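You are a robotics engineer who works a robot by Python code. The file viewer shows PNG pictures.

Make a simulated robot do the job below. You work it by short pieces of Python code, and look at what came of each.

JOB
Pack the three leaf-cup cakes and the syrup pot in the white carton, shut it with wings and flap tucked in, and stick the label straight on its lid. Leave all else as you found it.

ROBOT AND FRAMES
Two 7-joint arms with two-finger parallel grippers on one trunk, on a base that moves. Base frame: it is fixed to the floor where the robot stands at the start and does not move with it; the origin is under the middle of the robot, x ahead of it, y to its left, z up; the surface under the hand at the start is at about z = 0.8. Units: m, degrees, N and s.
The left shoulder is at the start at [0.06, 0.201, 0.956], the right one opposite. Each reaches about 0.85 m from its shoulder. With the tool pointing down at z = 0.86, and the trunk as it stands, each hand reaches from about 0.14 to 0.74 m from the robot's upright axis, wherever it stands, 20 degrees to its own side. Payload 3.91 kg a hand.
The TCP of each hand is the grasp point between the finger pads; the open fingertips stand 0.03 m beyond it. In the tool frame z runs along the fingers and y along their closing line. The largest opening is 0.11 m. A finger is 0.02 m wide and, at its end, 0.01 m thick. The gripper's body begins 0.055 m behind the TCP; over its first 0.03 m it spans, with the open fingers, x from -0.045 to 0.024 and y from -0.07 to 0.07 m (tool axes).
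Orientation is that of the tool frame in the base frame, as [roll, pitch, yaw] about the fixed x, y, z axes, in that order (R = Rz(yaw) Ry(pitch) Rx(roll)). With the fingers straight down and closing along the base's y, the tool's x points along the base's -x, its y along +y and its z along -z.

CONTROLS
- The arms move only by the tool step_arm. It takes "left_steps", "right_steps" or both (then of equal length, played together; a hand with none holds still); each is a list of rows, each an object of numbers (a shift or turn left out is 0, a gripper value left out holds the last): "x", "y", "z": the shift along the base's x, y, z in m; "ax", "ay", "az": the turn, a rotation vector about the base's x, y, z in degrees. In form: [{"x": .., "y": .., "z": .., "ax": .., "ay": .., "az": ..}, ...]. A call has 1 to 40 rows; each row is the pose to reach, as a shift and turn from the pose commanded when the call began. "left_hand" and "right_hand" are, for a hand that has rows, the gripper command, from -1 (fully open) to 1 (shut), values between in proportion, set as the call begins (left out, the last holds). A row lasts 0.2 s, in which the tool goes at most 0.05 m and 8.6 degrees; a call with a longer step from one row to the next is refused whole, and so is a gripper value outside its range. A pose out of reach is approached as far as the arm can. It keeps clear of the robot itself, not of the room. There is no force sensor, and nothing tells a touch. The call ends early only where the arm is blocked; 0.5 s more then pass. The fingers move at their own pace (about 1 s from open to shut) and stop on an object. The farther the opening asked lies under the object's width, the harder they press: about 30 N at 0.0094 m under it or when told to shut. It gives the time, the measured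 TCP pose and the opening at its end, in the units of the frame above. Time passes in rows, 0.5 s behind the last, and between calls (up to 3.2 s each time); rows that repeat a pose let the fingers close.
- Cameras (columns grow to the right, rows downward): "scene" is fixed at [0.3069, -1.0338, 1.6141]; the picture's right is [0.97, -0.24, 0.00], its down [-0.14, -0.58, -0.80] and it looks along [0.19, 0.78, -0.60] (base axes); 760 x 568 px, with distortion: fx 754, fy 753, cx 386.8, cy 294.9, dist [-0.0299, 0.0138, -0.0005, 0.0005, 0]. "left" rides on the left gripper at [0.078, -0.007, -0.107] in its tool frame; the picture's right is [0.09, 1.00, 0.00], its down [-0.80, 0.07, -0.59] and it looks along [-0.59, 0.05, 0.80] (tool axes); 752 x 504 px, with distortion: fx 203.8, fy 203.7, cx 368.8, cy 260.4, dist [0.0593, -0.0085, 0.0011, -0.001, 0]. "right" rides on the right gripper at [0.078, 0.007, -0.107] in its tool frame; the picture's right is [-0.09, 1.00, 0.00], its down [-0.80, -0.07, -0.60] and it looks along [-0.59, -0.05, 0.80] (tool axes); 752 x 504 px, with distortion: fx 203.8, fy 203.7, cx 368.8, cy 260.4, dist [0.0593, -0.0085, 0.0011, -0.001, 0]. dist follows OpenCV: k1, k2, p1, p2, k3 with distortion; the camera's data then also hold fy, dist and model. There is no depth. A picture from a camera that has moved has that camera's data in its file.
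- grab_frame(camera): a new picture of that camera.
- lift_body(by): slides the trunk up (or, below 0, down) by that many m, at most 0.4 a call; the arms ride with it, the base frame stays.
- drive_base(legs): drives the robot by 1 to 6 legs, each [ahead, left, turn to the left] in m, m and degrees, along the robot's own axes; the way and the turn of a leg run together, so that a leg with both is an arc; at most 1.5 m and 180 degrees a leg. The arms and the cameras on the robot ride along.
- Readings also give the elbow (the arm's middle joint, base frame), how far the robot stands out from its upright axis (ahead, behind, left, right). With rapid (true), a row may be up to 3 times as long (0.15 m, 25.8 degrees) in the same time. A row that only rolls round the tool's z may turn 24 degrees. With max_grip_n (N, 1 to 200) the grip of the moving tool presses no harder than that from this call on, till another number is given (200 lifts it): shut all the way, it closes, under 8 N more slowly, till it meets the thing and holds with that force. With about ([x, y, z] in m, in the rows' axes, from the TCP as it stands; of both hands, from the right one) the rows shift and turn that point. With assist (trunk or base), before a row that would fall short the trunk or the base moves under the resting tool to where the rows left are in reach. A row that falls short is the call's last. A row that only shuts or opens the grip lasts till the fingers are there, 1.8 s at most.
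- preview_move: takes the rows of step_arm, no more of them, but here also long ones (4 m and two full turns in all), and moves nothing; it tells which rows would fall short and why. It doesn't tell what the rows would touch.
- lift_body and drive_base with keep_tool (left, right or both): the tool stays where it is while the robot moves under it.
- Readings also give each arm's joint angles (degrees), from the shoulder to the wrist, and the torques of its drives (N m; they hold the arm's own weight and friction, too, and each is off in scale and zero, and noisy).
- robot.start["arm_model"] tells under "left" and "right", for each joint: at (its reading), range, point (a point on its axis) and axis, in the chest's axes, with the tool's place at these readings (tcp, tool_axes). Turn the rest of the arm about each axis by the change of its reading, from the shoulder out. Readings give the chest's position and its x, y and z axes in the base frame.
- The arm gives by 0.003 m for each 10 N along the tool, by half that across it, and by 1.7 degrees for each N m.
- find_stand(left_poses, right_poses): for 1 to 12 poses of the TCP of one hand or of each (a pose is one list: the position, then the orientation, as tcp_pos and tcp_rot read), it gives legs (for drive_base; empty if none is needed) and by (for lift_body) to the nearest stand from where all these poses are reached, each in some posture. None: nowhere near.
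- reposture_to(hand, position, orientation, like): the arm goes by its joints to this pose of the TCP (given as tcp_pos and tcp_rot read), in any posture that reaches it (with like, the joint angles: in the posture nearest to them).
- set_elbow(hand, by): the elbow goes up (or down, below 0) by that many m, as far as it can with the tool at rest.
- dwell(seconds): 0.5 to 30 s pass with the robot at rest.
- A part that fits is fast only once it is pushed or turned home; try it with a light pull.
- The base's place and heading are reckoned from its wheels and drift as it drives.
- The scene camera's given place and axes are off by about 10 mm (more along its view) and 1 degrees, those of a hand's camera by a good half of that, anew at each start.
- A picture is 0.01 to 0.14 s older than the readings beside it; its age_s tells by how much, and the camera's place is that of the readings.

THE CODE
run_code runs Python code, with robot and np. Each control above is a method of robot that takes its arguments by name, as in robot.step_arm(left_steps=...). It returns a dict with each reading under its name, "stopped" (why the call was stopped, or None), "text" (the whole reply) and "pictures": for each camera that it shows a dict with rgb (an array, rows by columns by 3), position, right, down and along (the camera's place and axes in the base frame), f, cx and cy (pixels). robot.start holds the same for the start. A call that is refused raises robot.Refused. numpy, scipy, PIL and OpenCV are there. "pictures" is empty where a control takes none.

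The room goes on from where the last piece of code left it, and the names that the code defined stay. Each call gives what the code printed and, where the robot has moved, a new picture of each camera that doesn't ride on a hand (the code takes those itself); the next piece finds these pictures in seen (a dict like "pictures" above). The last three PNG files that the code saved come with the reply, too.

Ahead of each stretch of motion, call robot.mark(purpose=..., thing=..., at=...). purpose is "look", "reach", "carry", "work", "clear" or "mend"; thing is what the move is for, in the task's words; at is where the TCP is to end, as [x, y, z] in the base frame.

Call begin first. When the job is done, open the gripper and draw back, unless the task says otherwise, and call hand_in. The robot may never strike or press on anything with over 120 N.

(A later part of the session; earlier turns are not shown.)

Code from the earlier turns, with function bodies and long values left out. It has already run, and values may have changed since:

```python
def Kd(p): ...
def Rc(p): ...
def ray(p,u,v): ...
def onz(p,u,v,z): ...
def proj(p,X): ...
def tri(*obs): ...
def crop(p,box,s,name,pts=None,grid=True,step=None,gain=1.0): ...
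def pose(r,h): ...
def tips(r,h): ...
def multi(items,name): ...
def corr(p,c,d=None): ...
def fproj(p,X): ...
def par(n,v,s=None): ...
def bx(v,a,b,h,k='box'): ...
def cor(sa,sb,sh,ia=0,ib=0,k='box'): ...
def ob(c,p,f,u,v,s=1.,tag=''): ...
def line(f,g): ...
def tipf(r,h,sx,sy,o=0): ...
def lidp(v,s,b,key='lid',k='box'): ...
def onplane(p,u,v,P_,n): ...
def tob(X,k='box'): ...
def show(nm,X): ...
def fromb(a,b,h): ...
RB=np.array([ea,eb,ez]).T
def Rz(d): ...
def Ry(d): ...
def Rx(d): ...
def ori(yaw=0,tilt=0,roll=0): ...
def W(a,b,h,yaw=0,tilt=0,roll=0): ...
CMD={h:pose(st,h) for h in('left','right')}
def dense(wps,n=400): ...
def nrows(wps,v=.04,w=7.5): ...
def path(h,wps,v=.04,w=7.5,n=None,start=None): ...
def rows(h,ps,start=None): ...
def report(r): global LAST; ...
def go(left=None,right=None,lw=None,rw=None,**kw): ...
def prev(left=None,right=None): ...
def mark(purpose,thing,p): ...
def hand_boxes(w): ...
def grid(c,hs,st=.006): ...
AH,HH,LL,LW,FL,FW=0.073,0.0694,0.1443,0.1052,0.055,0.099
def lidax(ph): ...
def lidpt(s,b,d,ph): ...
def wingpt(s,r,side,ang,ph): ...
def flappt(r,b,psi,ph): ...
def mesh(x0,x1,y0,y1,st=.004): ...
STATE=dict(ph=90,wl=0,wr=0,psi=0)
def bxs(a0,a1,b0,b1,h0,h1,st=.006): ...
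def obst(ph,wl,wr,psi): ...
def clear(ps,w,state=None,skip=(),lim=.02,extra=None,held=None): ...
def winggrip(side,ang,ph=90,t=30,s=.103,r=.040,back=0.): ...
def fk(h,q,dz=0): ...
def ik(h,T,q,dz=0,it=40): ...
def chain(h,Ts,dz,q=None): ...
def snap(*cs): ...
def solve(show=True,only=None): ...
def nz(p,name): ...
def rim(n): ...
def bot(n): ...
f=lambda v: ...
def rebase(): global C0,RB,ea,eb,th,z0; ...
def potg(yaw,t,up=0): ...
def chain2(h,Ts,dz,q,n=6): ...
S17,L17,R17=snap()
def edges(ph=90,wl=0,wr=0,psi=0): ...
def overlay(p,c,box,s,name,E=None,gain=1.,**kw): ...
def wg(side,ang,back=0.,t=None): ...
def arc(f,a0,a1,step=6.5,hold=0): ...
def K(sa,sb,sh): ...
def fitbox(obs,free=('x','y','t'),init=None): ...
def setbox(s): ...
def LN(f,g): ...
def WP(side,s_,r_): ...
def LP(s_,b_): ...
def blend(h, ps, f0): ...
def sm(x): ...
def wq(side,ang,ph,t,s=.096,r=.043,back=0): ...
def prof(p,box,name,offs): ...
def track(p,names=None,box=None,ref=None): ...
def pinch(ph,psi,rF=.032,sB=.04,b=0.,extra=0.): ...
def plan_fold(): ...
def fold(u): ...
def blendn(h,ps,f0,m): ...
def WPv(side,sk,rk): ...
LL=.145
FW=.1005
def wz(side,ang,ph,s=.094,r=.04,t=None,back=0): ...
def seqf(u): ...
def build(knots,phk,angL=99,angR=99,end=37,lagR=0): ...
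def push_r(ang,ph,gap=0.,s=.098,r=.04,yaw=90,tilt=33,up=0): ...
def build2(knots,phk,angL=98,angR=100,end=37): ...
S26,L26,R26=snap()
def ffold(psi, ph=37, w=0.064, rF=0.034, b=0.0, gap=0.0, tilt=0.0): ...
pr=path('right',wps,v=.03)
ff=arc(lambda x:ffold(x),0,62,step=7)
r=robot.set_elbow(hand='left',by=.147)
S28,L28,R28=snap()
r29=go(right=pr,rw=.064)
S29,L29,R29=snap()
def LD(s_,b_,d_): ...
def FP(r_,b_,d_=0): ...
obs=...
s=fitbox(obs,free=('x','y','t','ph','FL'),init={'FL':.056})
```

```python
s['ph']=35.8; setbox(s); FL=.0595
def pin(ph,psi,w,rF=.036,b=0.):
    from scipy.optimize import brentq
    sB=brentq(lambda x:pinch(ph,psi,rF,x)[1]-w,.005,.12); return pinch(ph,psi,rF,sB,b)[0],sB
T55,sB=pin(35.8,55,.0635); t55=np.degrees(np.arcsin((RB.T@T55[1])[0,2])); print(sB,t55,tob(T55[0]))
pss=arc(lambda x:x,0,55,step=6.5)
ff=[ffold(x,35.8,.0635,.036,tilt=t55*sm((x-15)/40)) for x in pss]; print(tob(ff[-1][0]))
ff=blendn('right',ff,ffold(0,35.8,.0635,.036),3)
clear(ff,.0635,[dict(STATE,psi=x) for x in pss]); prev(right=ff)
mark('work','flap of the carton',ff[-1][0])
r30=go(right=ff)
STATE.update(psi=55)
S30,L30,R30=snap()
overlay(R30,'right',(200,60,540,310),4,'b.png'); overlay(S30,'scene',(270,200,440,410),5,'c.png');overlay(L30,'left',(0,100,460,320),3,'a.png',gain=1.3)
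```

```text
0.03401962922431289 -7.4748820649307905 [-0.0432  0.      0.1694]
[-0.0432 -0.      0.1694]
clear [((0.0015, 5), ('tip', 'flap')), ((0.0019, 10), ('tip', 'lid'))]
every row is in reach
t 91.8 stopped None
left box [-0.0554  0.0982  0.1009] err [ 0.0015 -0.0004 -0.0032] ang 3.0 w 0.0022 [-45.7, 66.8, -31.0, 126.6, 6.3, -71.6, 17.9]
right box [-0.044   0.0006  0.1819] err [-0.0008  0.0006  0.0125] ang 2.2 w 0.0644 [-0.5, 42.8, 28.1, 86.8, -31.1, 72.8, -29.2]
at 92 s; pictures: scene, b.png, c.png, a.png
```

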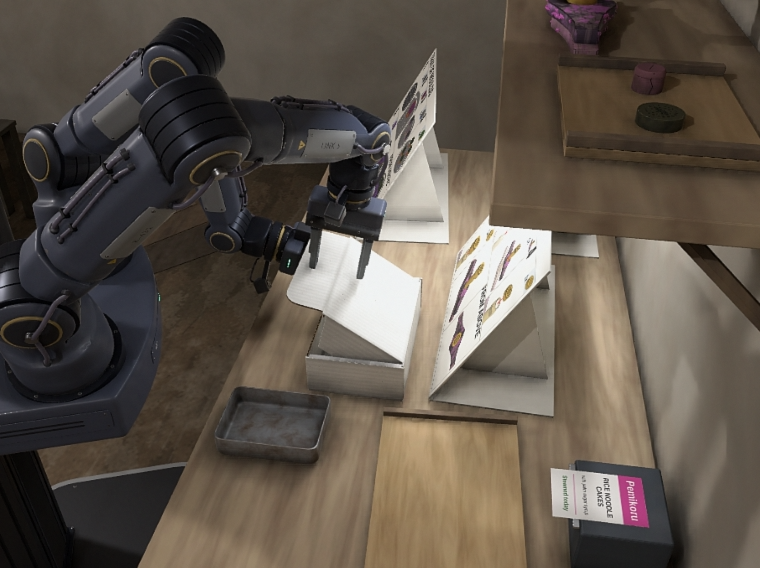

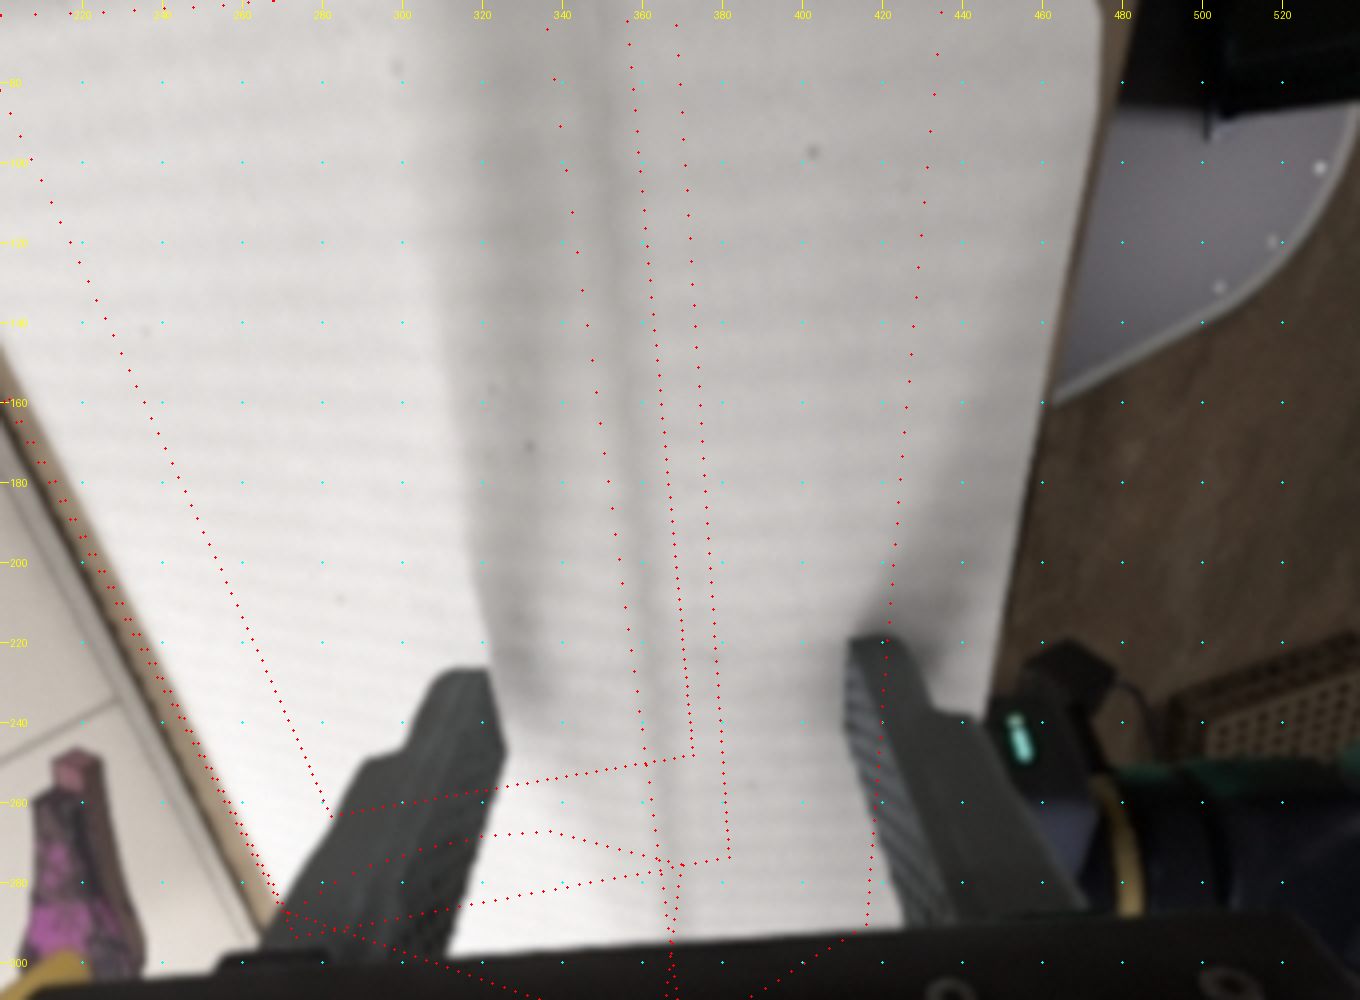

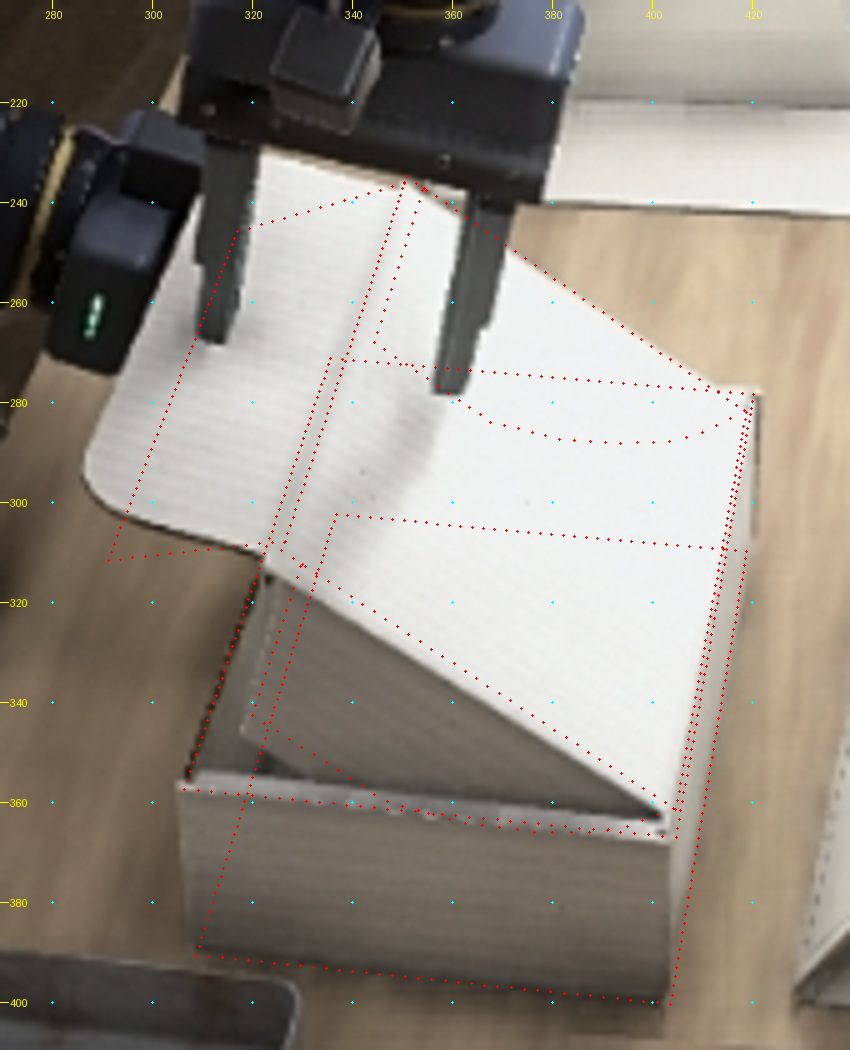

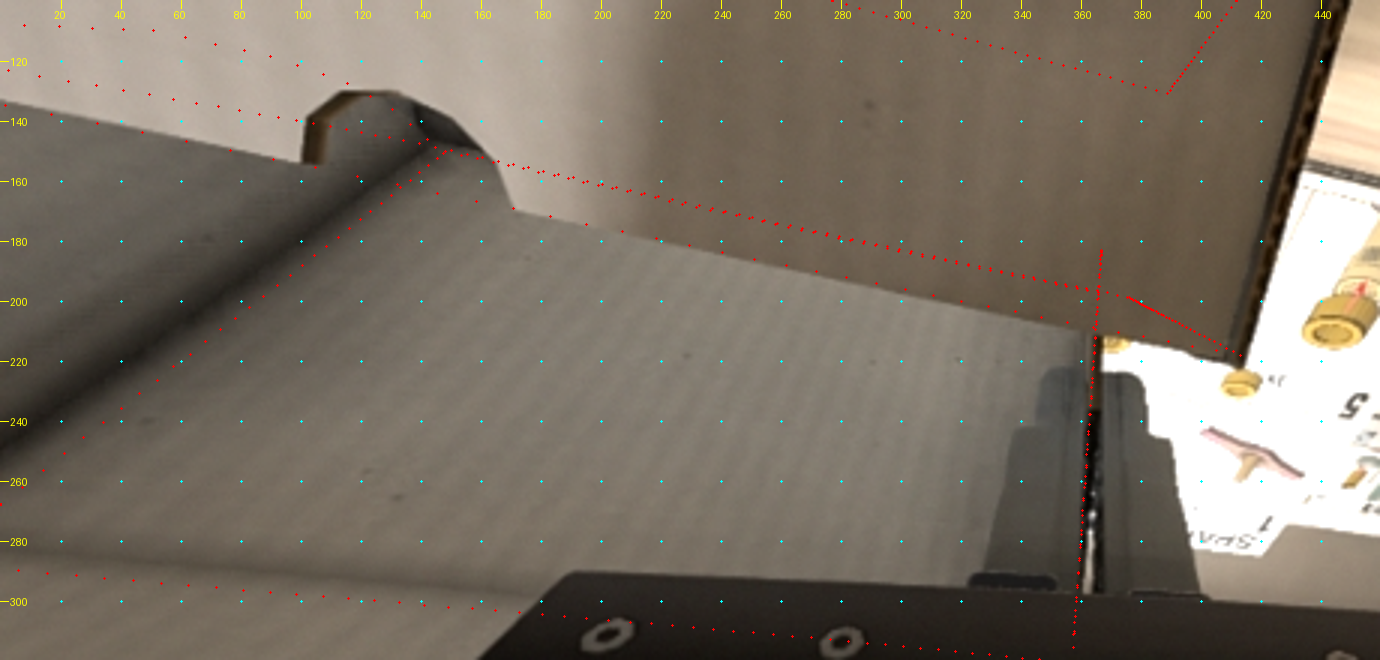

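```python
print(r30['text']); print(r29['left_joint torques'],r29['right_joint torques'])
Lm=pose(r30,'left')
for psi in(0,10,20,25,30,40,55): print(psi,end=' '); clear([Lm],.003,dict(STATE,psi=psi,ph=34.5),skip=['wl','walls','table'])
obs=[('scene',S30,K(-1,-1,1),305,357),('scene',S30,K(1,-1,1),403.3,367.3),('scene',S30,K(1,-1,0),402,399.5),('scene',S30,K(-1,-1,0),308,390),('scene',S30,K(1,1,1),421.7,278),
 ('right',R30,LN(LD(LL,0,-.0015),LD(LL,.1,-.0015)),350,70),('right',R30,LN(LD(LL,0,-.0015),LD(LL,.1,-.0015)),365,250),
 ('right',R30,LN(FP(FL,0),FP(FL,.1)),472,100),('right',R30,LN(FP(FL,0),FP(FL,.1)),447.5,235),
 ('scene',S30,LD(LL,-LW,-.0015),322.3,312),('scene',S30,LN(FP(FL,0),FP(FL,.1)),287,290),('scene',S30,LN(FP(FL,0),FP(FL,.1)),306,244)]
s=fitbox(obs,free=('x','y','t','ph','psi'),init={'psi':30})
crop(S30,(240,200,360,320),9,'a.png',gain=1.5)
```

```text
time_s: 91.8
left_tcp_pos: [0.4972, 0.0224, 0.9029]
left_tcp_rot: [-158.5, 72.5, -176.8]
left_grip_width: 0.0022
left_joint angles: [-45.7, 66.8, -31.0, 126.6, 6.3, -71.6, 17.9]
left_joint torques: [-5.43, -19.81, -3.55, -2.73, 0.89, -4.76, 0.07]
left_elbow: [0.2781, 0.0377, 1.2656]
right_tcp_pos: [0.4731, -0.0729, 0.9839]
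right_tcp_rot: [170.4, 0.5, -110.8]
right_grip_width: 0.0644
right_joint angles: [-0.5, 42.8, 28.1, 86.8, -31.1, 72.8, -29.2]
right_joint torques: [-2.2, -2.22, -0.53, 0.65, -1.16, -1.16, -0.05]
right_elbow: [0.2874, -0.2854, 1.2991]
right joints allow a turn about the tool's z of: [240.0, -160.0]
trunk travel left (down, up): [-0.51, 0.08]
robot x, y, heading: [-0.0032, 0.0021, 0.2]
stands out: [0.561, 0.287, 0.298, 0.362]
chest position: [0.0017, 0.0004, 1.0655]
chest axes: [[1.0, -0.0001, -0.0016], [0.0001, 1.0, 0.0006], [0.0016, -0.0006, 1.0]]
[-3.76, -11.98, -0.48, -0.55, 0.23, -1.09, -0.07] [-4.02, -11.07, 3.18, -6.33, -0.16, 0.09, -0.01]
0 clear [((0.0192, 0), ('back', 'flap'))]
10 clear [((0.0102, 0), ('back', 'flap'))]
20 clear [((0.0006, 0), ('back', 'flap')), ((0.017, 0), ('body', 'flap'))]
25 clear [((-0.004, 0), ('back', 'flap')), ((0.0118, 0), ('body', 'flap'))]
30 clear [((-0.004, 0), ('back', 'flap')), ((0.0067, 0), ('body', 'flap'))]
40 clear [((-0.0028, 0), ('body', 'flap')), ((-0.0011, 0), ('back', 'flap')), ((0.0177, 0), ('fing', 'flap'))]
55 clear [((0.0004, 0), ('body', 'flap')), ((0.0033, 0), ('fing', 'flap')), ((0.0089, 0), ('back', 'flap'))]
{'x': 0.5139, 'y': -0.088, 't': -21.777, 'ph': 32.027, 'psi': 7.8526} moved [ 0.0013 -0.012   0.    ] turn -0.26 res [ 0.2 -0.8 -0.1 -0.4  0.1  0.8 -0.4 -0.6 -0.7  0.6 -1.   1.3  0.6 -0.9
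 -0.5  0.1  0.3 -1.1]
at 92 s; pictures: a.png
```

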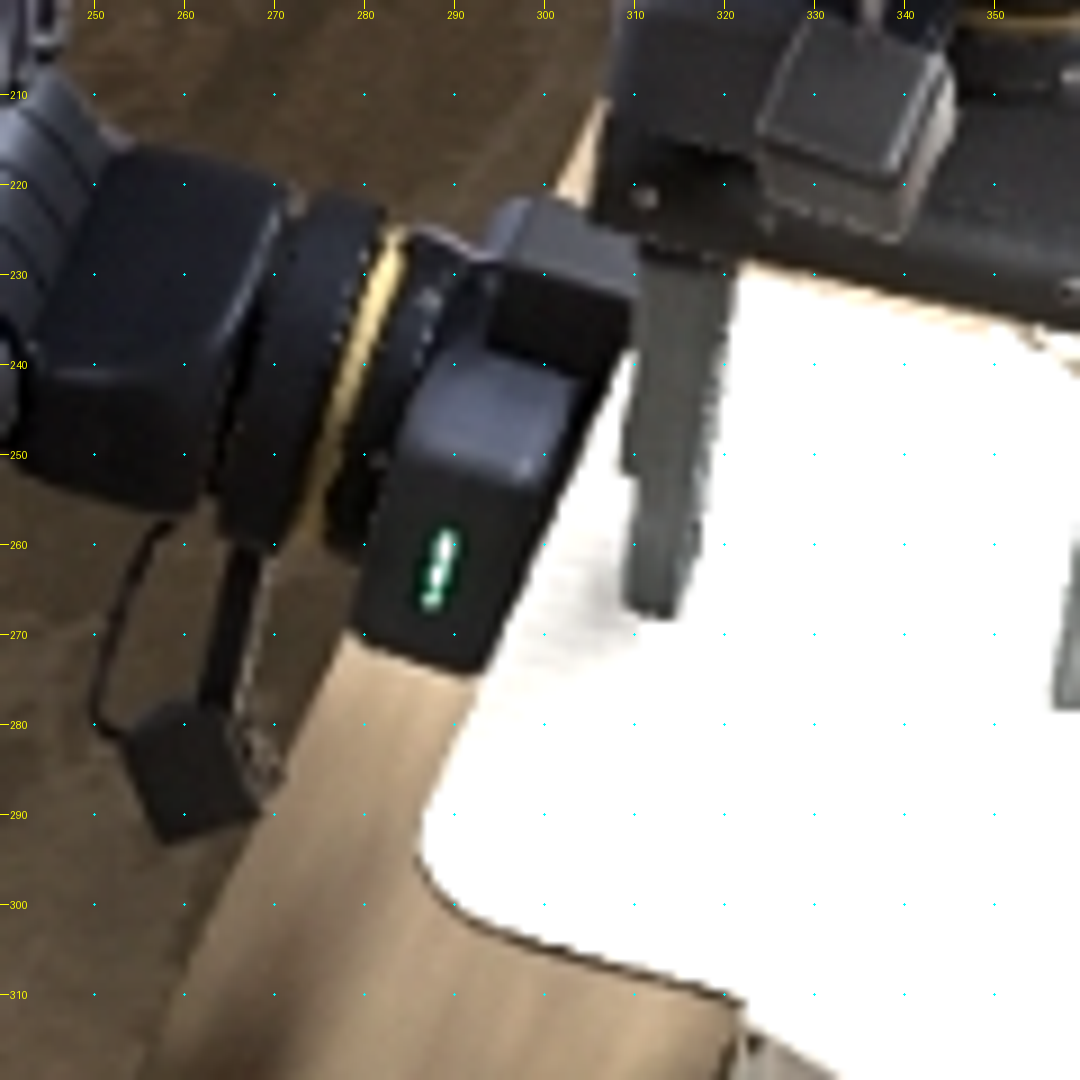

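```python
T=ffold(11,35.8,.0635,.036)
mark('mend','flap of the carton',T[0])
r31=go(right=path('right',[T],v=.012))
S31,L31,R31=snap()
STATE.update(psi=11)
overlay(R31,'right',(200,60,540,310),4,'b.png'); overlay(S31,'scene',(270,200,440,410),5,'c.png')
print(r31['left_joint torques'],r31['right_joint torques'])
```

```text
t 93.1 stopped None
left box [-0.057   0.0992  0.1037] err [-0.      0.0006 -0.0004] ang 0.1 w 0.0022 [-46.7, 64.0, -31.4, 127.1, 5.8, -66.4, 17.6]
right box [-0.0431  0.0006  0.2034] err [-0.0003  0.0006 -0.0007] ang 0.2 w 0.0634 [-4.3, 37.5, 26.7, 91.1, -36.1, 69.2, -24.2]
[-3.38, -12.8, -0.86, -1.47, 0.28, -1.67, -0.1] [-4.79, -9.85, 2.88, -4.86, -0.16, 0.19, 0.07]
at 93 s; pictures: scene, b.png, c.png
```

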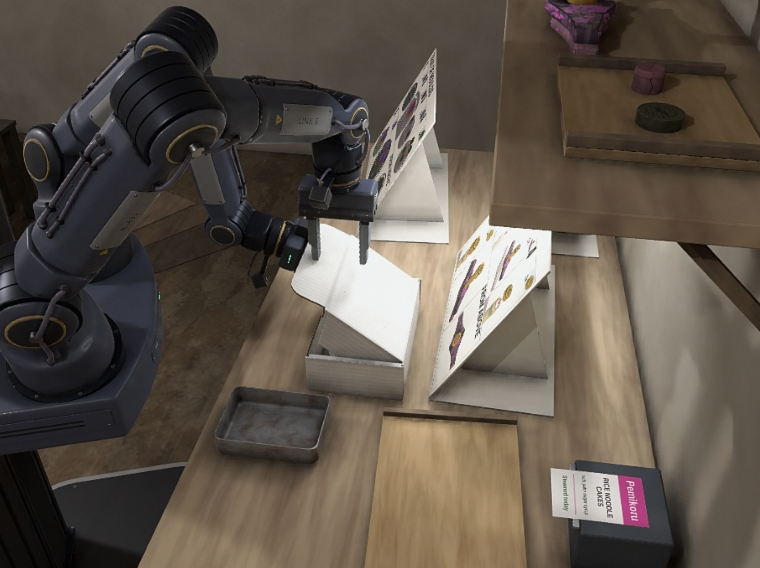

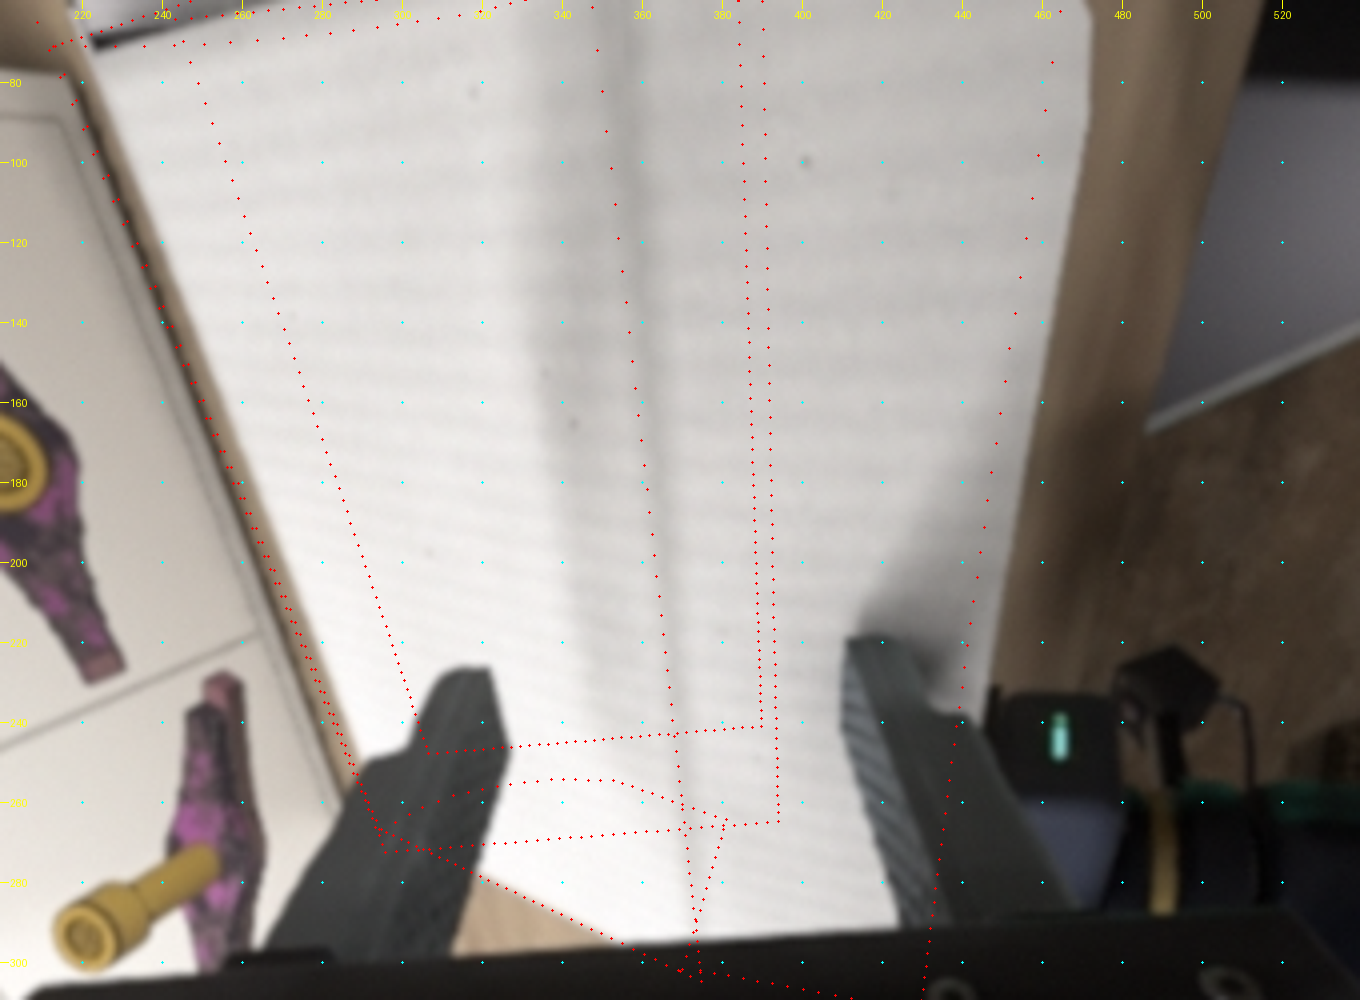

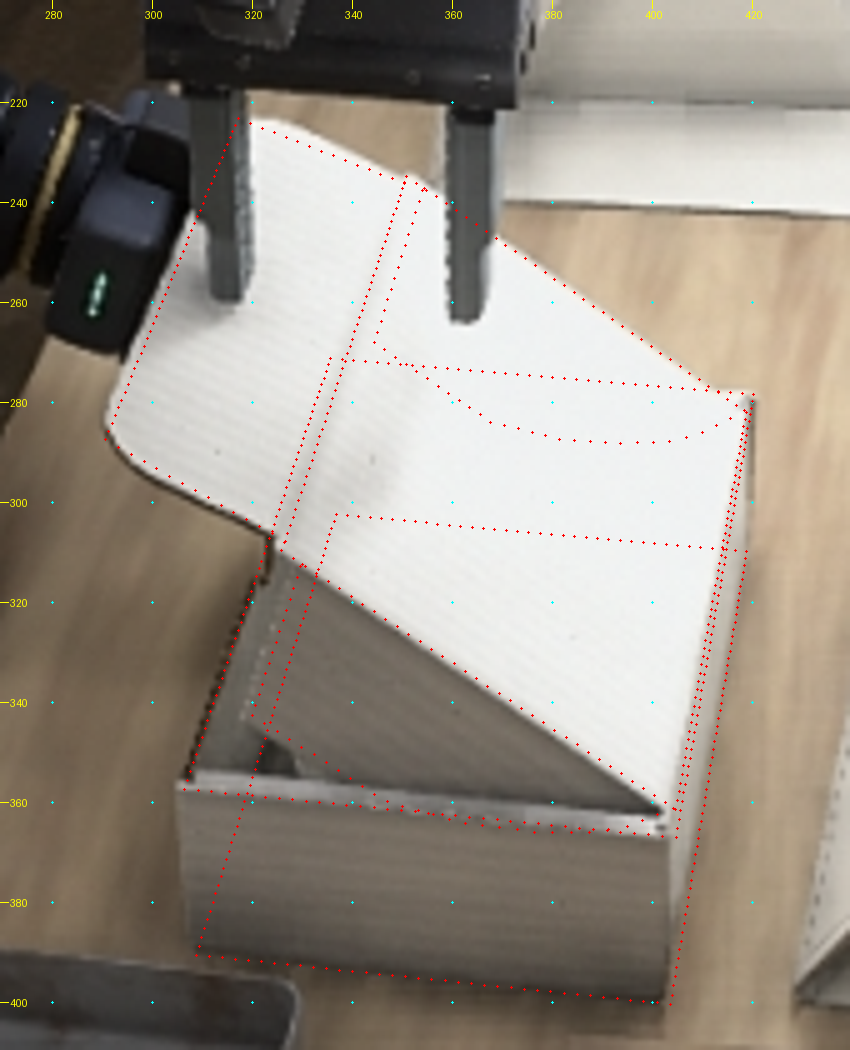

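```python
obs=[('scene',S31,K(-1,-1,1),305,356.7),('scene',S31,K(1,-1,1),403.3,367),('scene',S31,K(1,-1,0),402,399.7),('scene',S31,K(-1,-1,0),307.5,389.7),('scene',S31,K(1,1,1),420.3,279),
 ('right',R31,LN(LD(LL,0,-.0015),LD(LL,.1,-.0015)),357,70),('right',R31,LN(LD(LL,0,-.0015),LD(LL,.1,-.0015)),370,250),
 ('right',R31,LN(FP('FL',0),FP('FL',.1)),470,100),('right',R31,LN(FP('FL',0),FP('FL',.1)),446.5,235),
 ('scene',S31,LD(LL,-LW,-.0015),324.3,308.5),('scene',S31,LN(FP('FL',0),FP('FL',.1)),291,282),('scene',S31,LN(FP('FL',0),FP('FL',.1)),306.5,243),('scene',S31,LN(FP(0,-FW),FP(.03,-FW)),302,296.5),('scene',S31,LN(FP(0,FW),FP(.03,FW)),335,228)]
s=fitbox(obs,free=('x','y','t','ph','psi','FL'),init={'psi':11,'FL':.06})
setbox(s)
def wz2(ang,ph,back=.015,lat=.003):
    p,Rm=wz(1,ang,ph,back=back); return p+Rm[:,0]*lat,Rm
FL=.063
TL=wz2(91,36.5)
for psi in(20,30,40,50,55,60,65,70): print(psi,end=' '); clear([TL],.003,dict(STATE,psi=psi,ph=35.5),skip=['wl','walls','table'],lim=.015)
FL=.0605
clear([TL],.024,dict(STATE,wl=91)); print(tob(TL[0]),tob(CMD['left'][0])); prev(left=path('left',[TL],v=.008,w=3))
```

```text
{'x': 0.5133, 'y': -0.0874, 't': -21.7376, 'ph': 34.4432, 'psi': 5.0617, 'FL': 0.0621} moved [ 0.0006 -0.0116  0.    ] turn -0.22 res [-0.1 -0.7 -0.5 -0.3 -0.3  0.3 -0.3 -0.5  0.3 -0.6 -1.3  1.   0.  -1.
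 -0.7  0.9  1.9  0.1 -0.2  0.5]
20 clear [((0.0075, 0), ('back', 'flap'))]
30 clear [((0.0065, 0), ('back', 'flap'))]
40 clear [((0.0066, 0), ('body', 'flap')), ((0.0099, 0), ('back', 'flap'))]
50 clear [((0.0093, 0), ('fing', 'flap')), ((0.0099, 0), ('body', 'flap'))]
55 clear [((0.0048, 0), ('fing', 'flap')), ((0.0131, 0), ('body', 'flap'))]
60 clear [((0.0007, 0), ('fing', 'flap'))]
65 clear [((-0.0031, 0), ('fing', 'flap'))]
70 clear [((-0.0061, 0), ('fing', 'flap'))]
clear [((0.0119, 0), ('tip', 'wl')), ((0.0161, 0), ('tip', 'walls')), ((0.0169, 0), ('fing', 'wl')), ((0.0193, 0), ('back', 'flap'))]
[-0.0695  0.1042  0.1046] [-0.0572  0.0964  0.1042]
every row is in reach
at 93 s; pictures: scene
```

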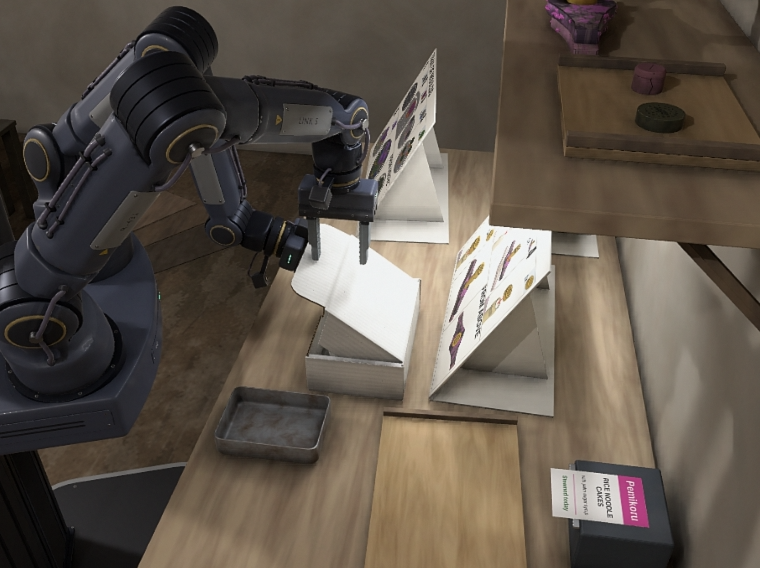

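```python
TL=wz2(91,36.5,back=.016)
mark('mend','left wing',TL[0])
r32=go([CMD['left']]*2+path('left',[TL],v=.008,w=3),lw=.024)
S32,L32,R32=snap()
STATE.update(wl=90,ph=35.5,psi=9)
overlay(L32,'left',(300,180,440,310),8,'a.png',gain=1.3); overlay(S32,'scene',(270,200,440,410),5,'c.png')
```

```text
t 95.5 stopped None
left box [-0.0709  0.1048  0.1048] err [-0.0005  0.0006 -0.0001] ang 0.3 w 0.0242 [-46.0, 64.5, -34.8, 129.6, -0.6, -70.6, 14.8]
right box [-0.0422 -0.0015  0.2032] err [-0.0006  0.0005 -0.0009] ang 0.2 w 0.0637 [-4.3, 37.5, 26.7, 91.1, -36.1, 69.2, -24.2]
at 96 s; pictures: scene, a.png, c.png
```

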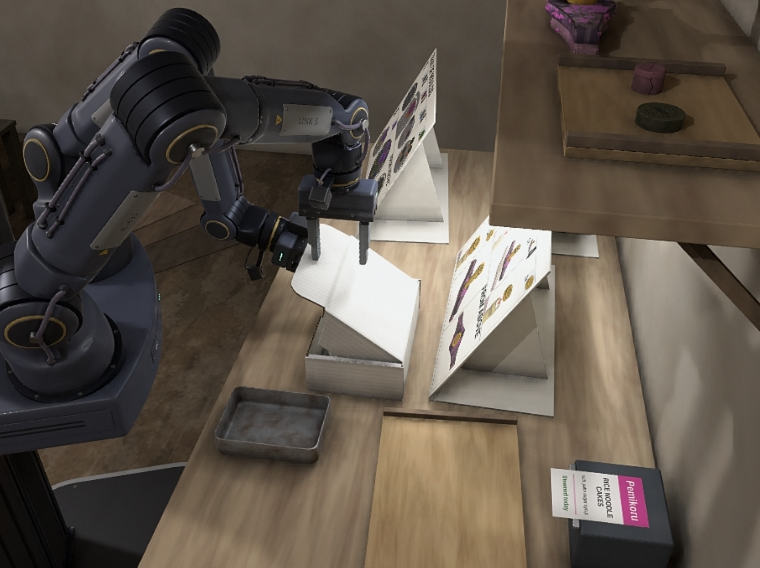

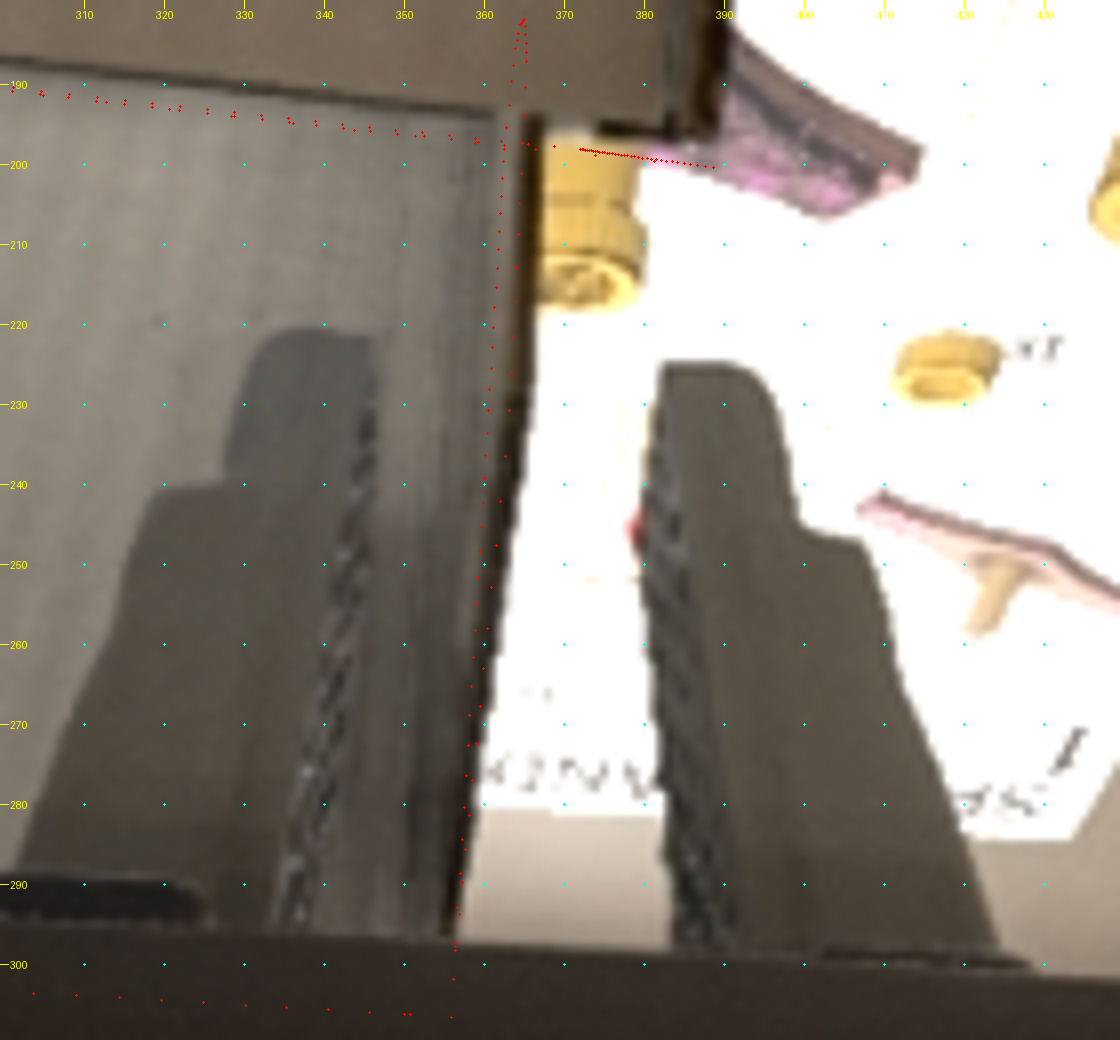

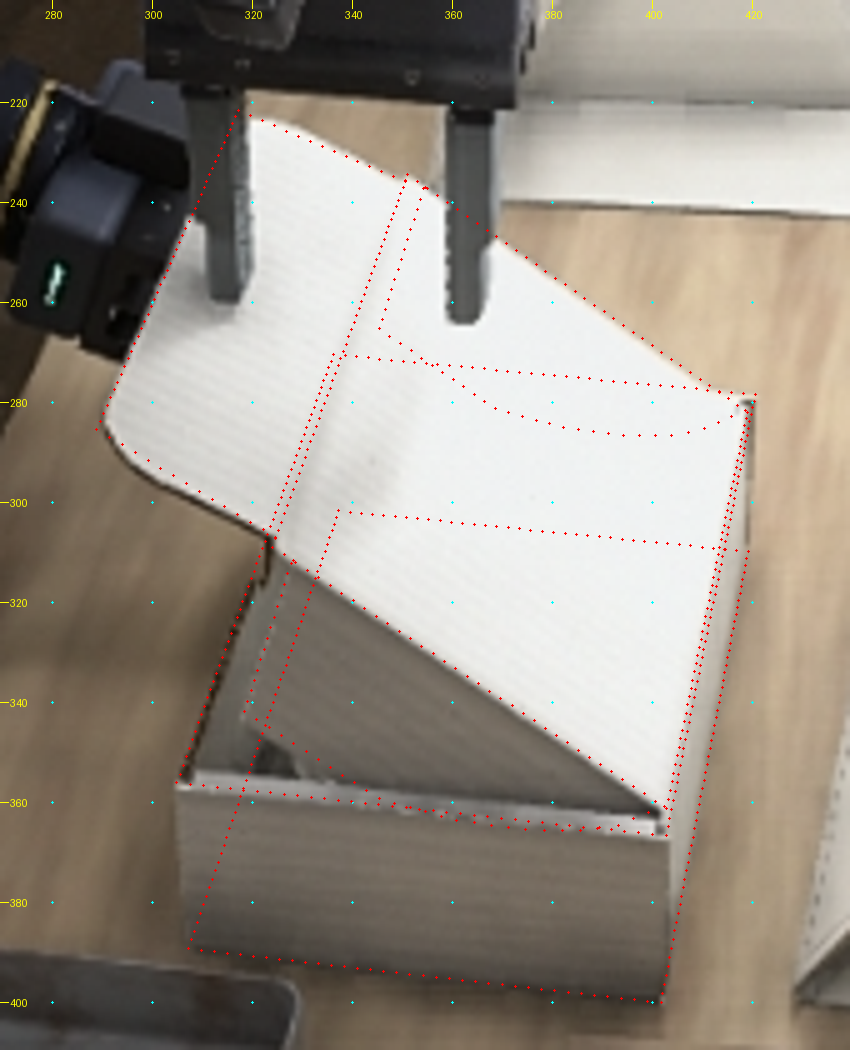

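```python
go(lw=0)
PH=35.5
T50,sB=pin(PH,50,.0635); t50=np.degrees(np.arcsin((RB.T@T50[1])[0,2]))+1.8; print(sB,t50)
pss=arc(lambda x:x,10,50,step=6)
ff=[ffold(x,PH,.0635,.036,tilt=t50*sm((x-15)/35)) for x in pss]
ff=blendn('right',ff,ffold(10,PH,.0635,.036),3)
clear(ff,.0635,[dict(STATE,psi=x) for x in pss])
mark('work','flap of the carton',ff[-1][0])
r33=go(right=ff)
STATE.update(psi=50)
S33,L33,R33=snap()
print(r33['left_joint torques'],r33['right_joint torques'])
overlay(R33,'right',(200,60,540,310),4,'b.png'); overlay(S33,'scene',(270,200,440,410),5,'c.png');overlay(L33,'left',(0,100,460,320),3,'a.png',gain=1.3)
```

```text
t 96.3 stopped None
left box [-0.0699  0.1053  0.1037] err [ 0.0005  0.0011 -0.0012] ang 0.3 w 0.0018 [-46.0, 64.9, -34.6, 129.6, -0.2, -71.2, 14.6]
right box [-0.0421 -0.0014  0.2034] err [-0.0005  0.0006 -0.0007] ang 0.3 w 0.0637 [-4.3, 37.5, 26.7, 91.1, -36.1, 69.2, -24.2]
0.03264813902978982 -7.421740025019992
clear [((0.0014, 2), ('tip', 'flap')), ((0.0033, 8), ('tip', 'lid'))]
t 98.3 stopped None
left box [-0.0697  0.1058  0.1033] err [ 0.0008  0.0016 -0.0016] ang 0.6 w 0.0018 [-45.7, 65.2, -34.6, 129.5, -0.1, -71.9, 14.7]
right box [-0.045  -0.0005  0.1745] err [-0.0006 -0.0005  0.0029] ang 0.5 w 0.0639 [-1.6, 42.6, 26.8, 88.5, -32.2, 70.5, -26.9]
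[-4.46, -13.73, -1.41, -0.99, 0.51, -2.66, -0.09] [-3.64, -8.81, 2.2, -4.08, -0.31, -0.06, 0.01]
at 98 s; pictures: scene, b.png, c.png, a.png
```

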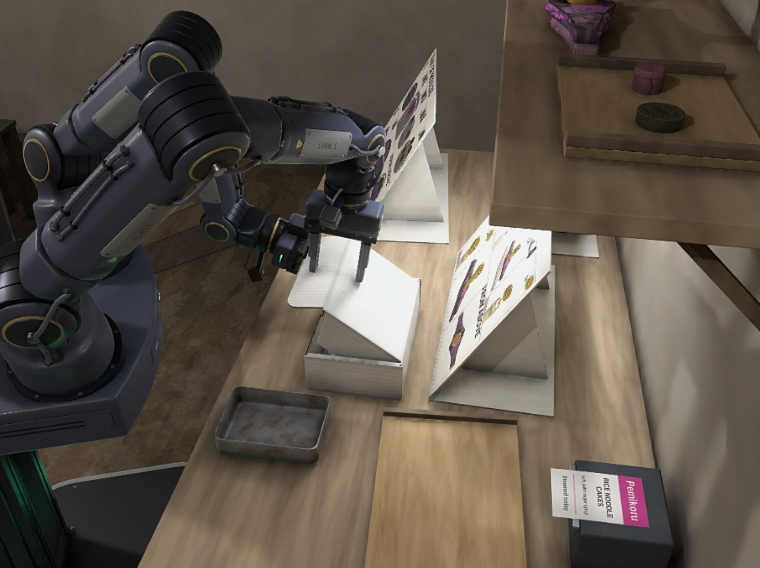

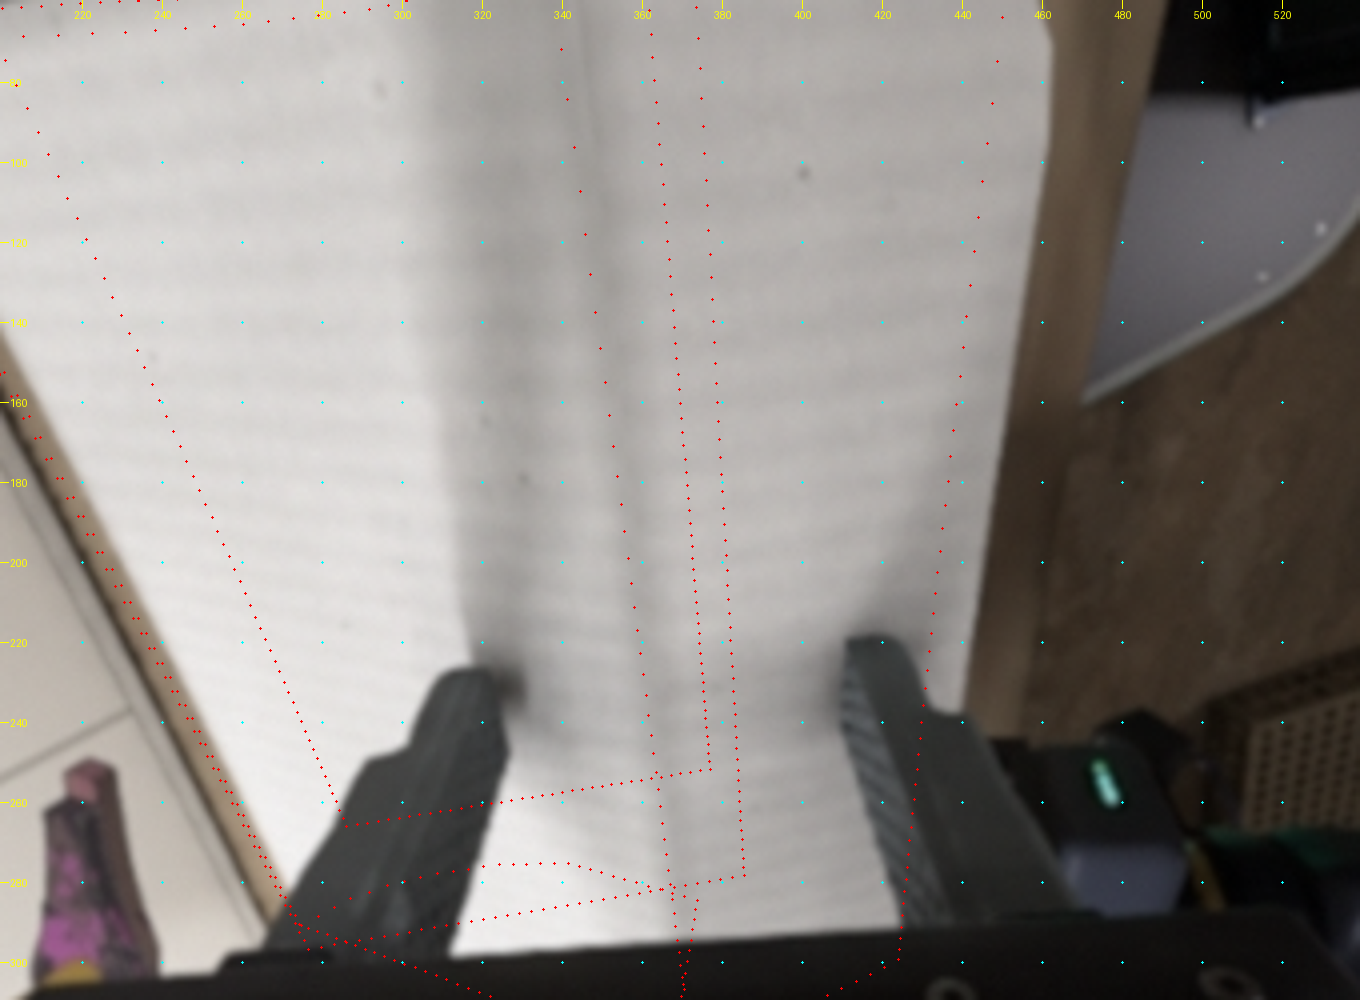

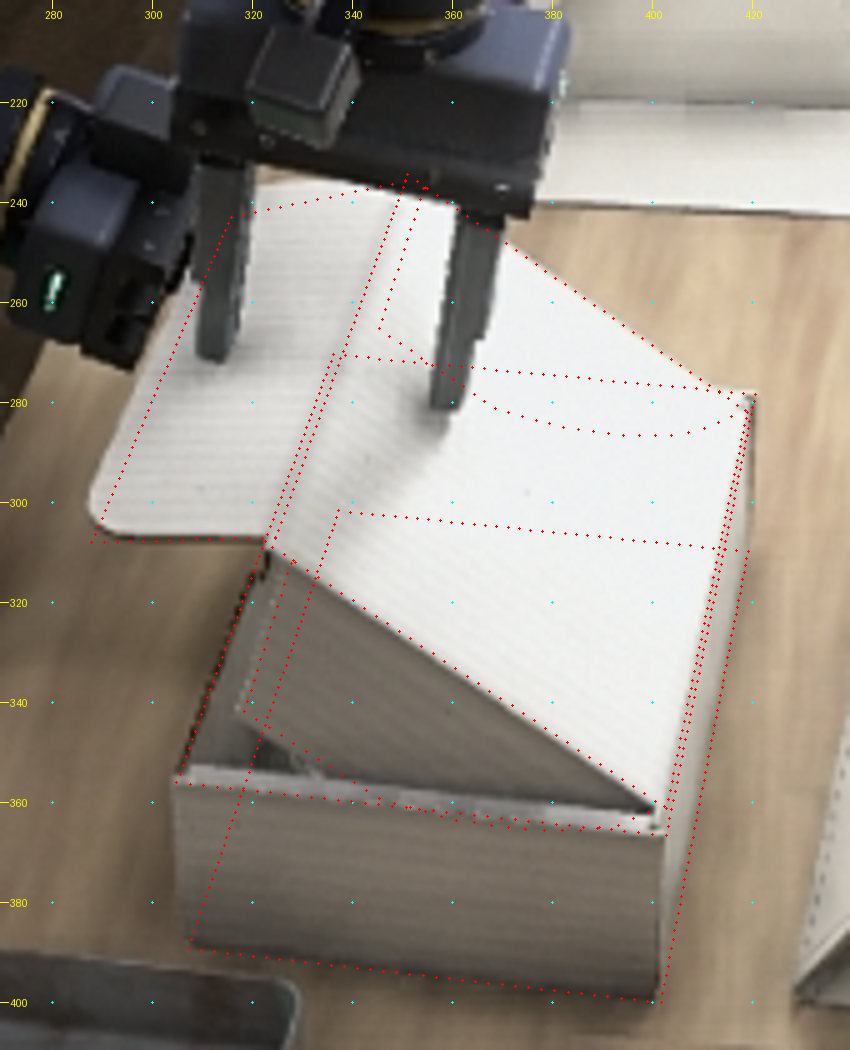

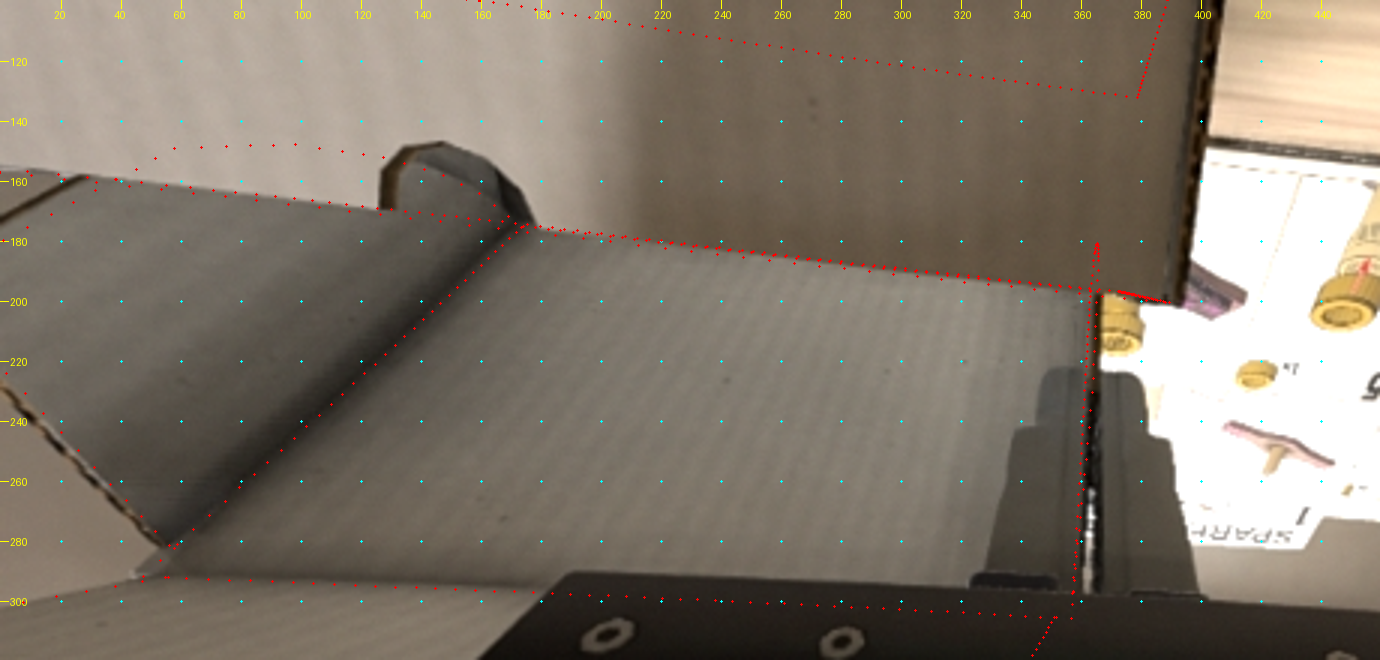

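```python
crop(R17,(240,75,430,150),8,'a.png')
crop(S33,(280,270,410,405),9,'b.png')
crop(L26,(300,55,460,125),8,'c.png',gain=1.3)
```

```text
at 98 s; pictures: a.png, b.png, c.png
```

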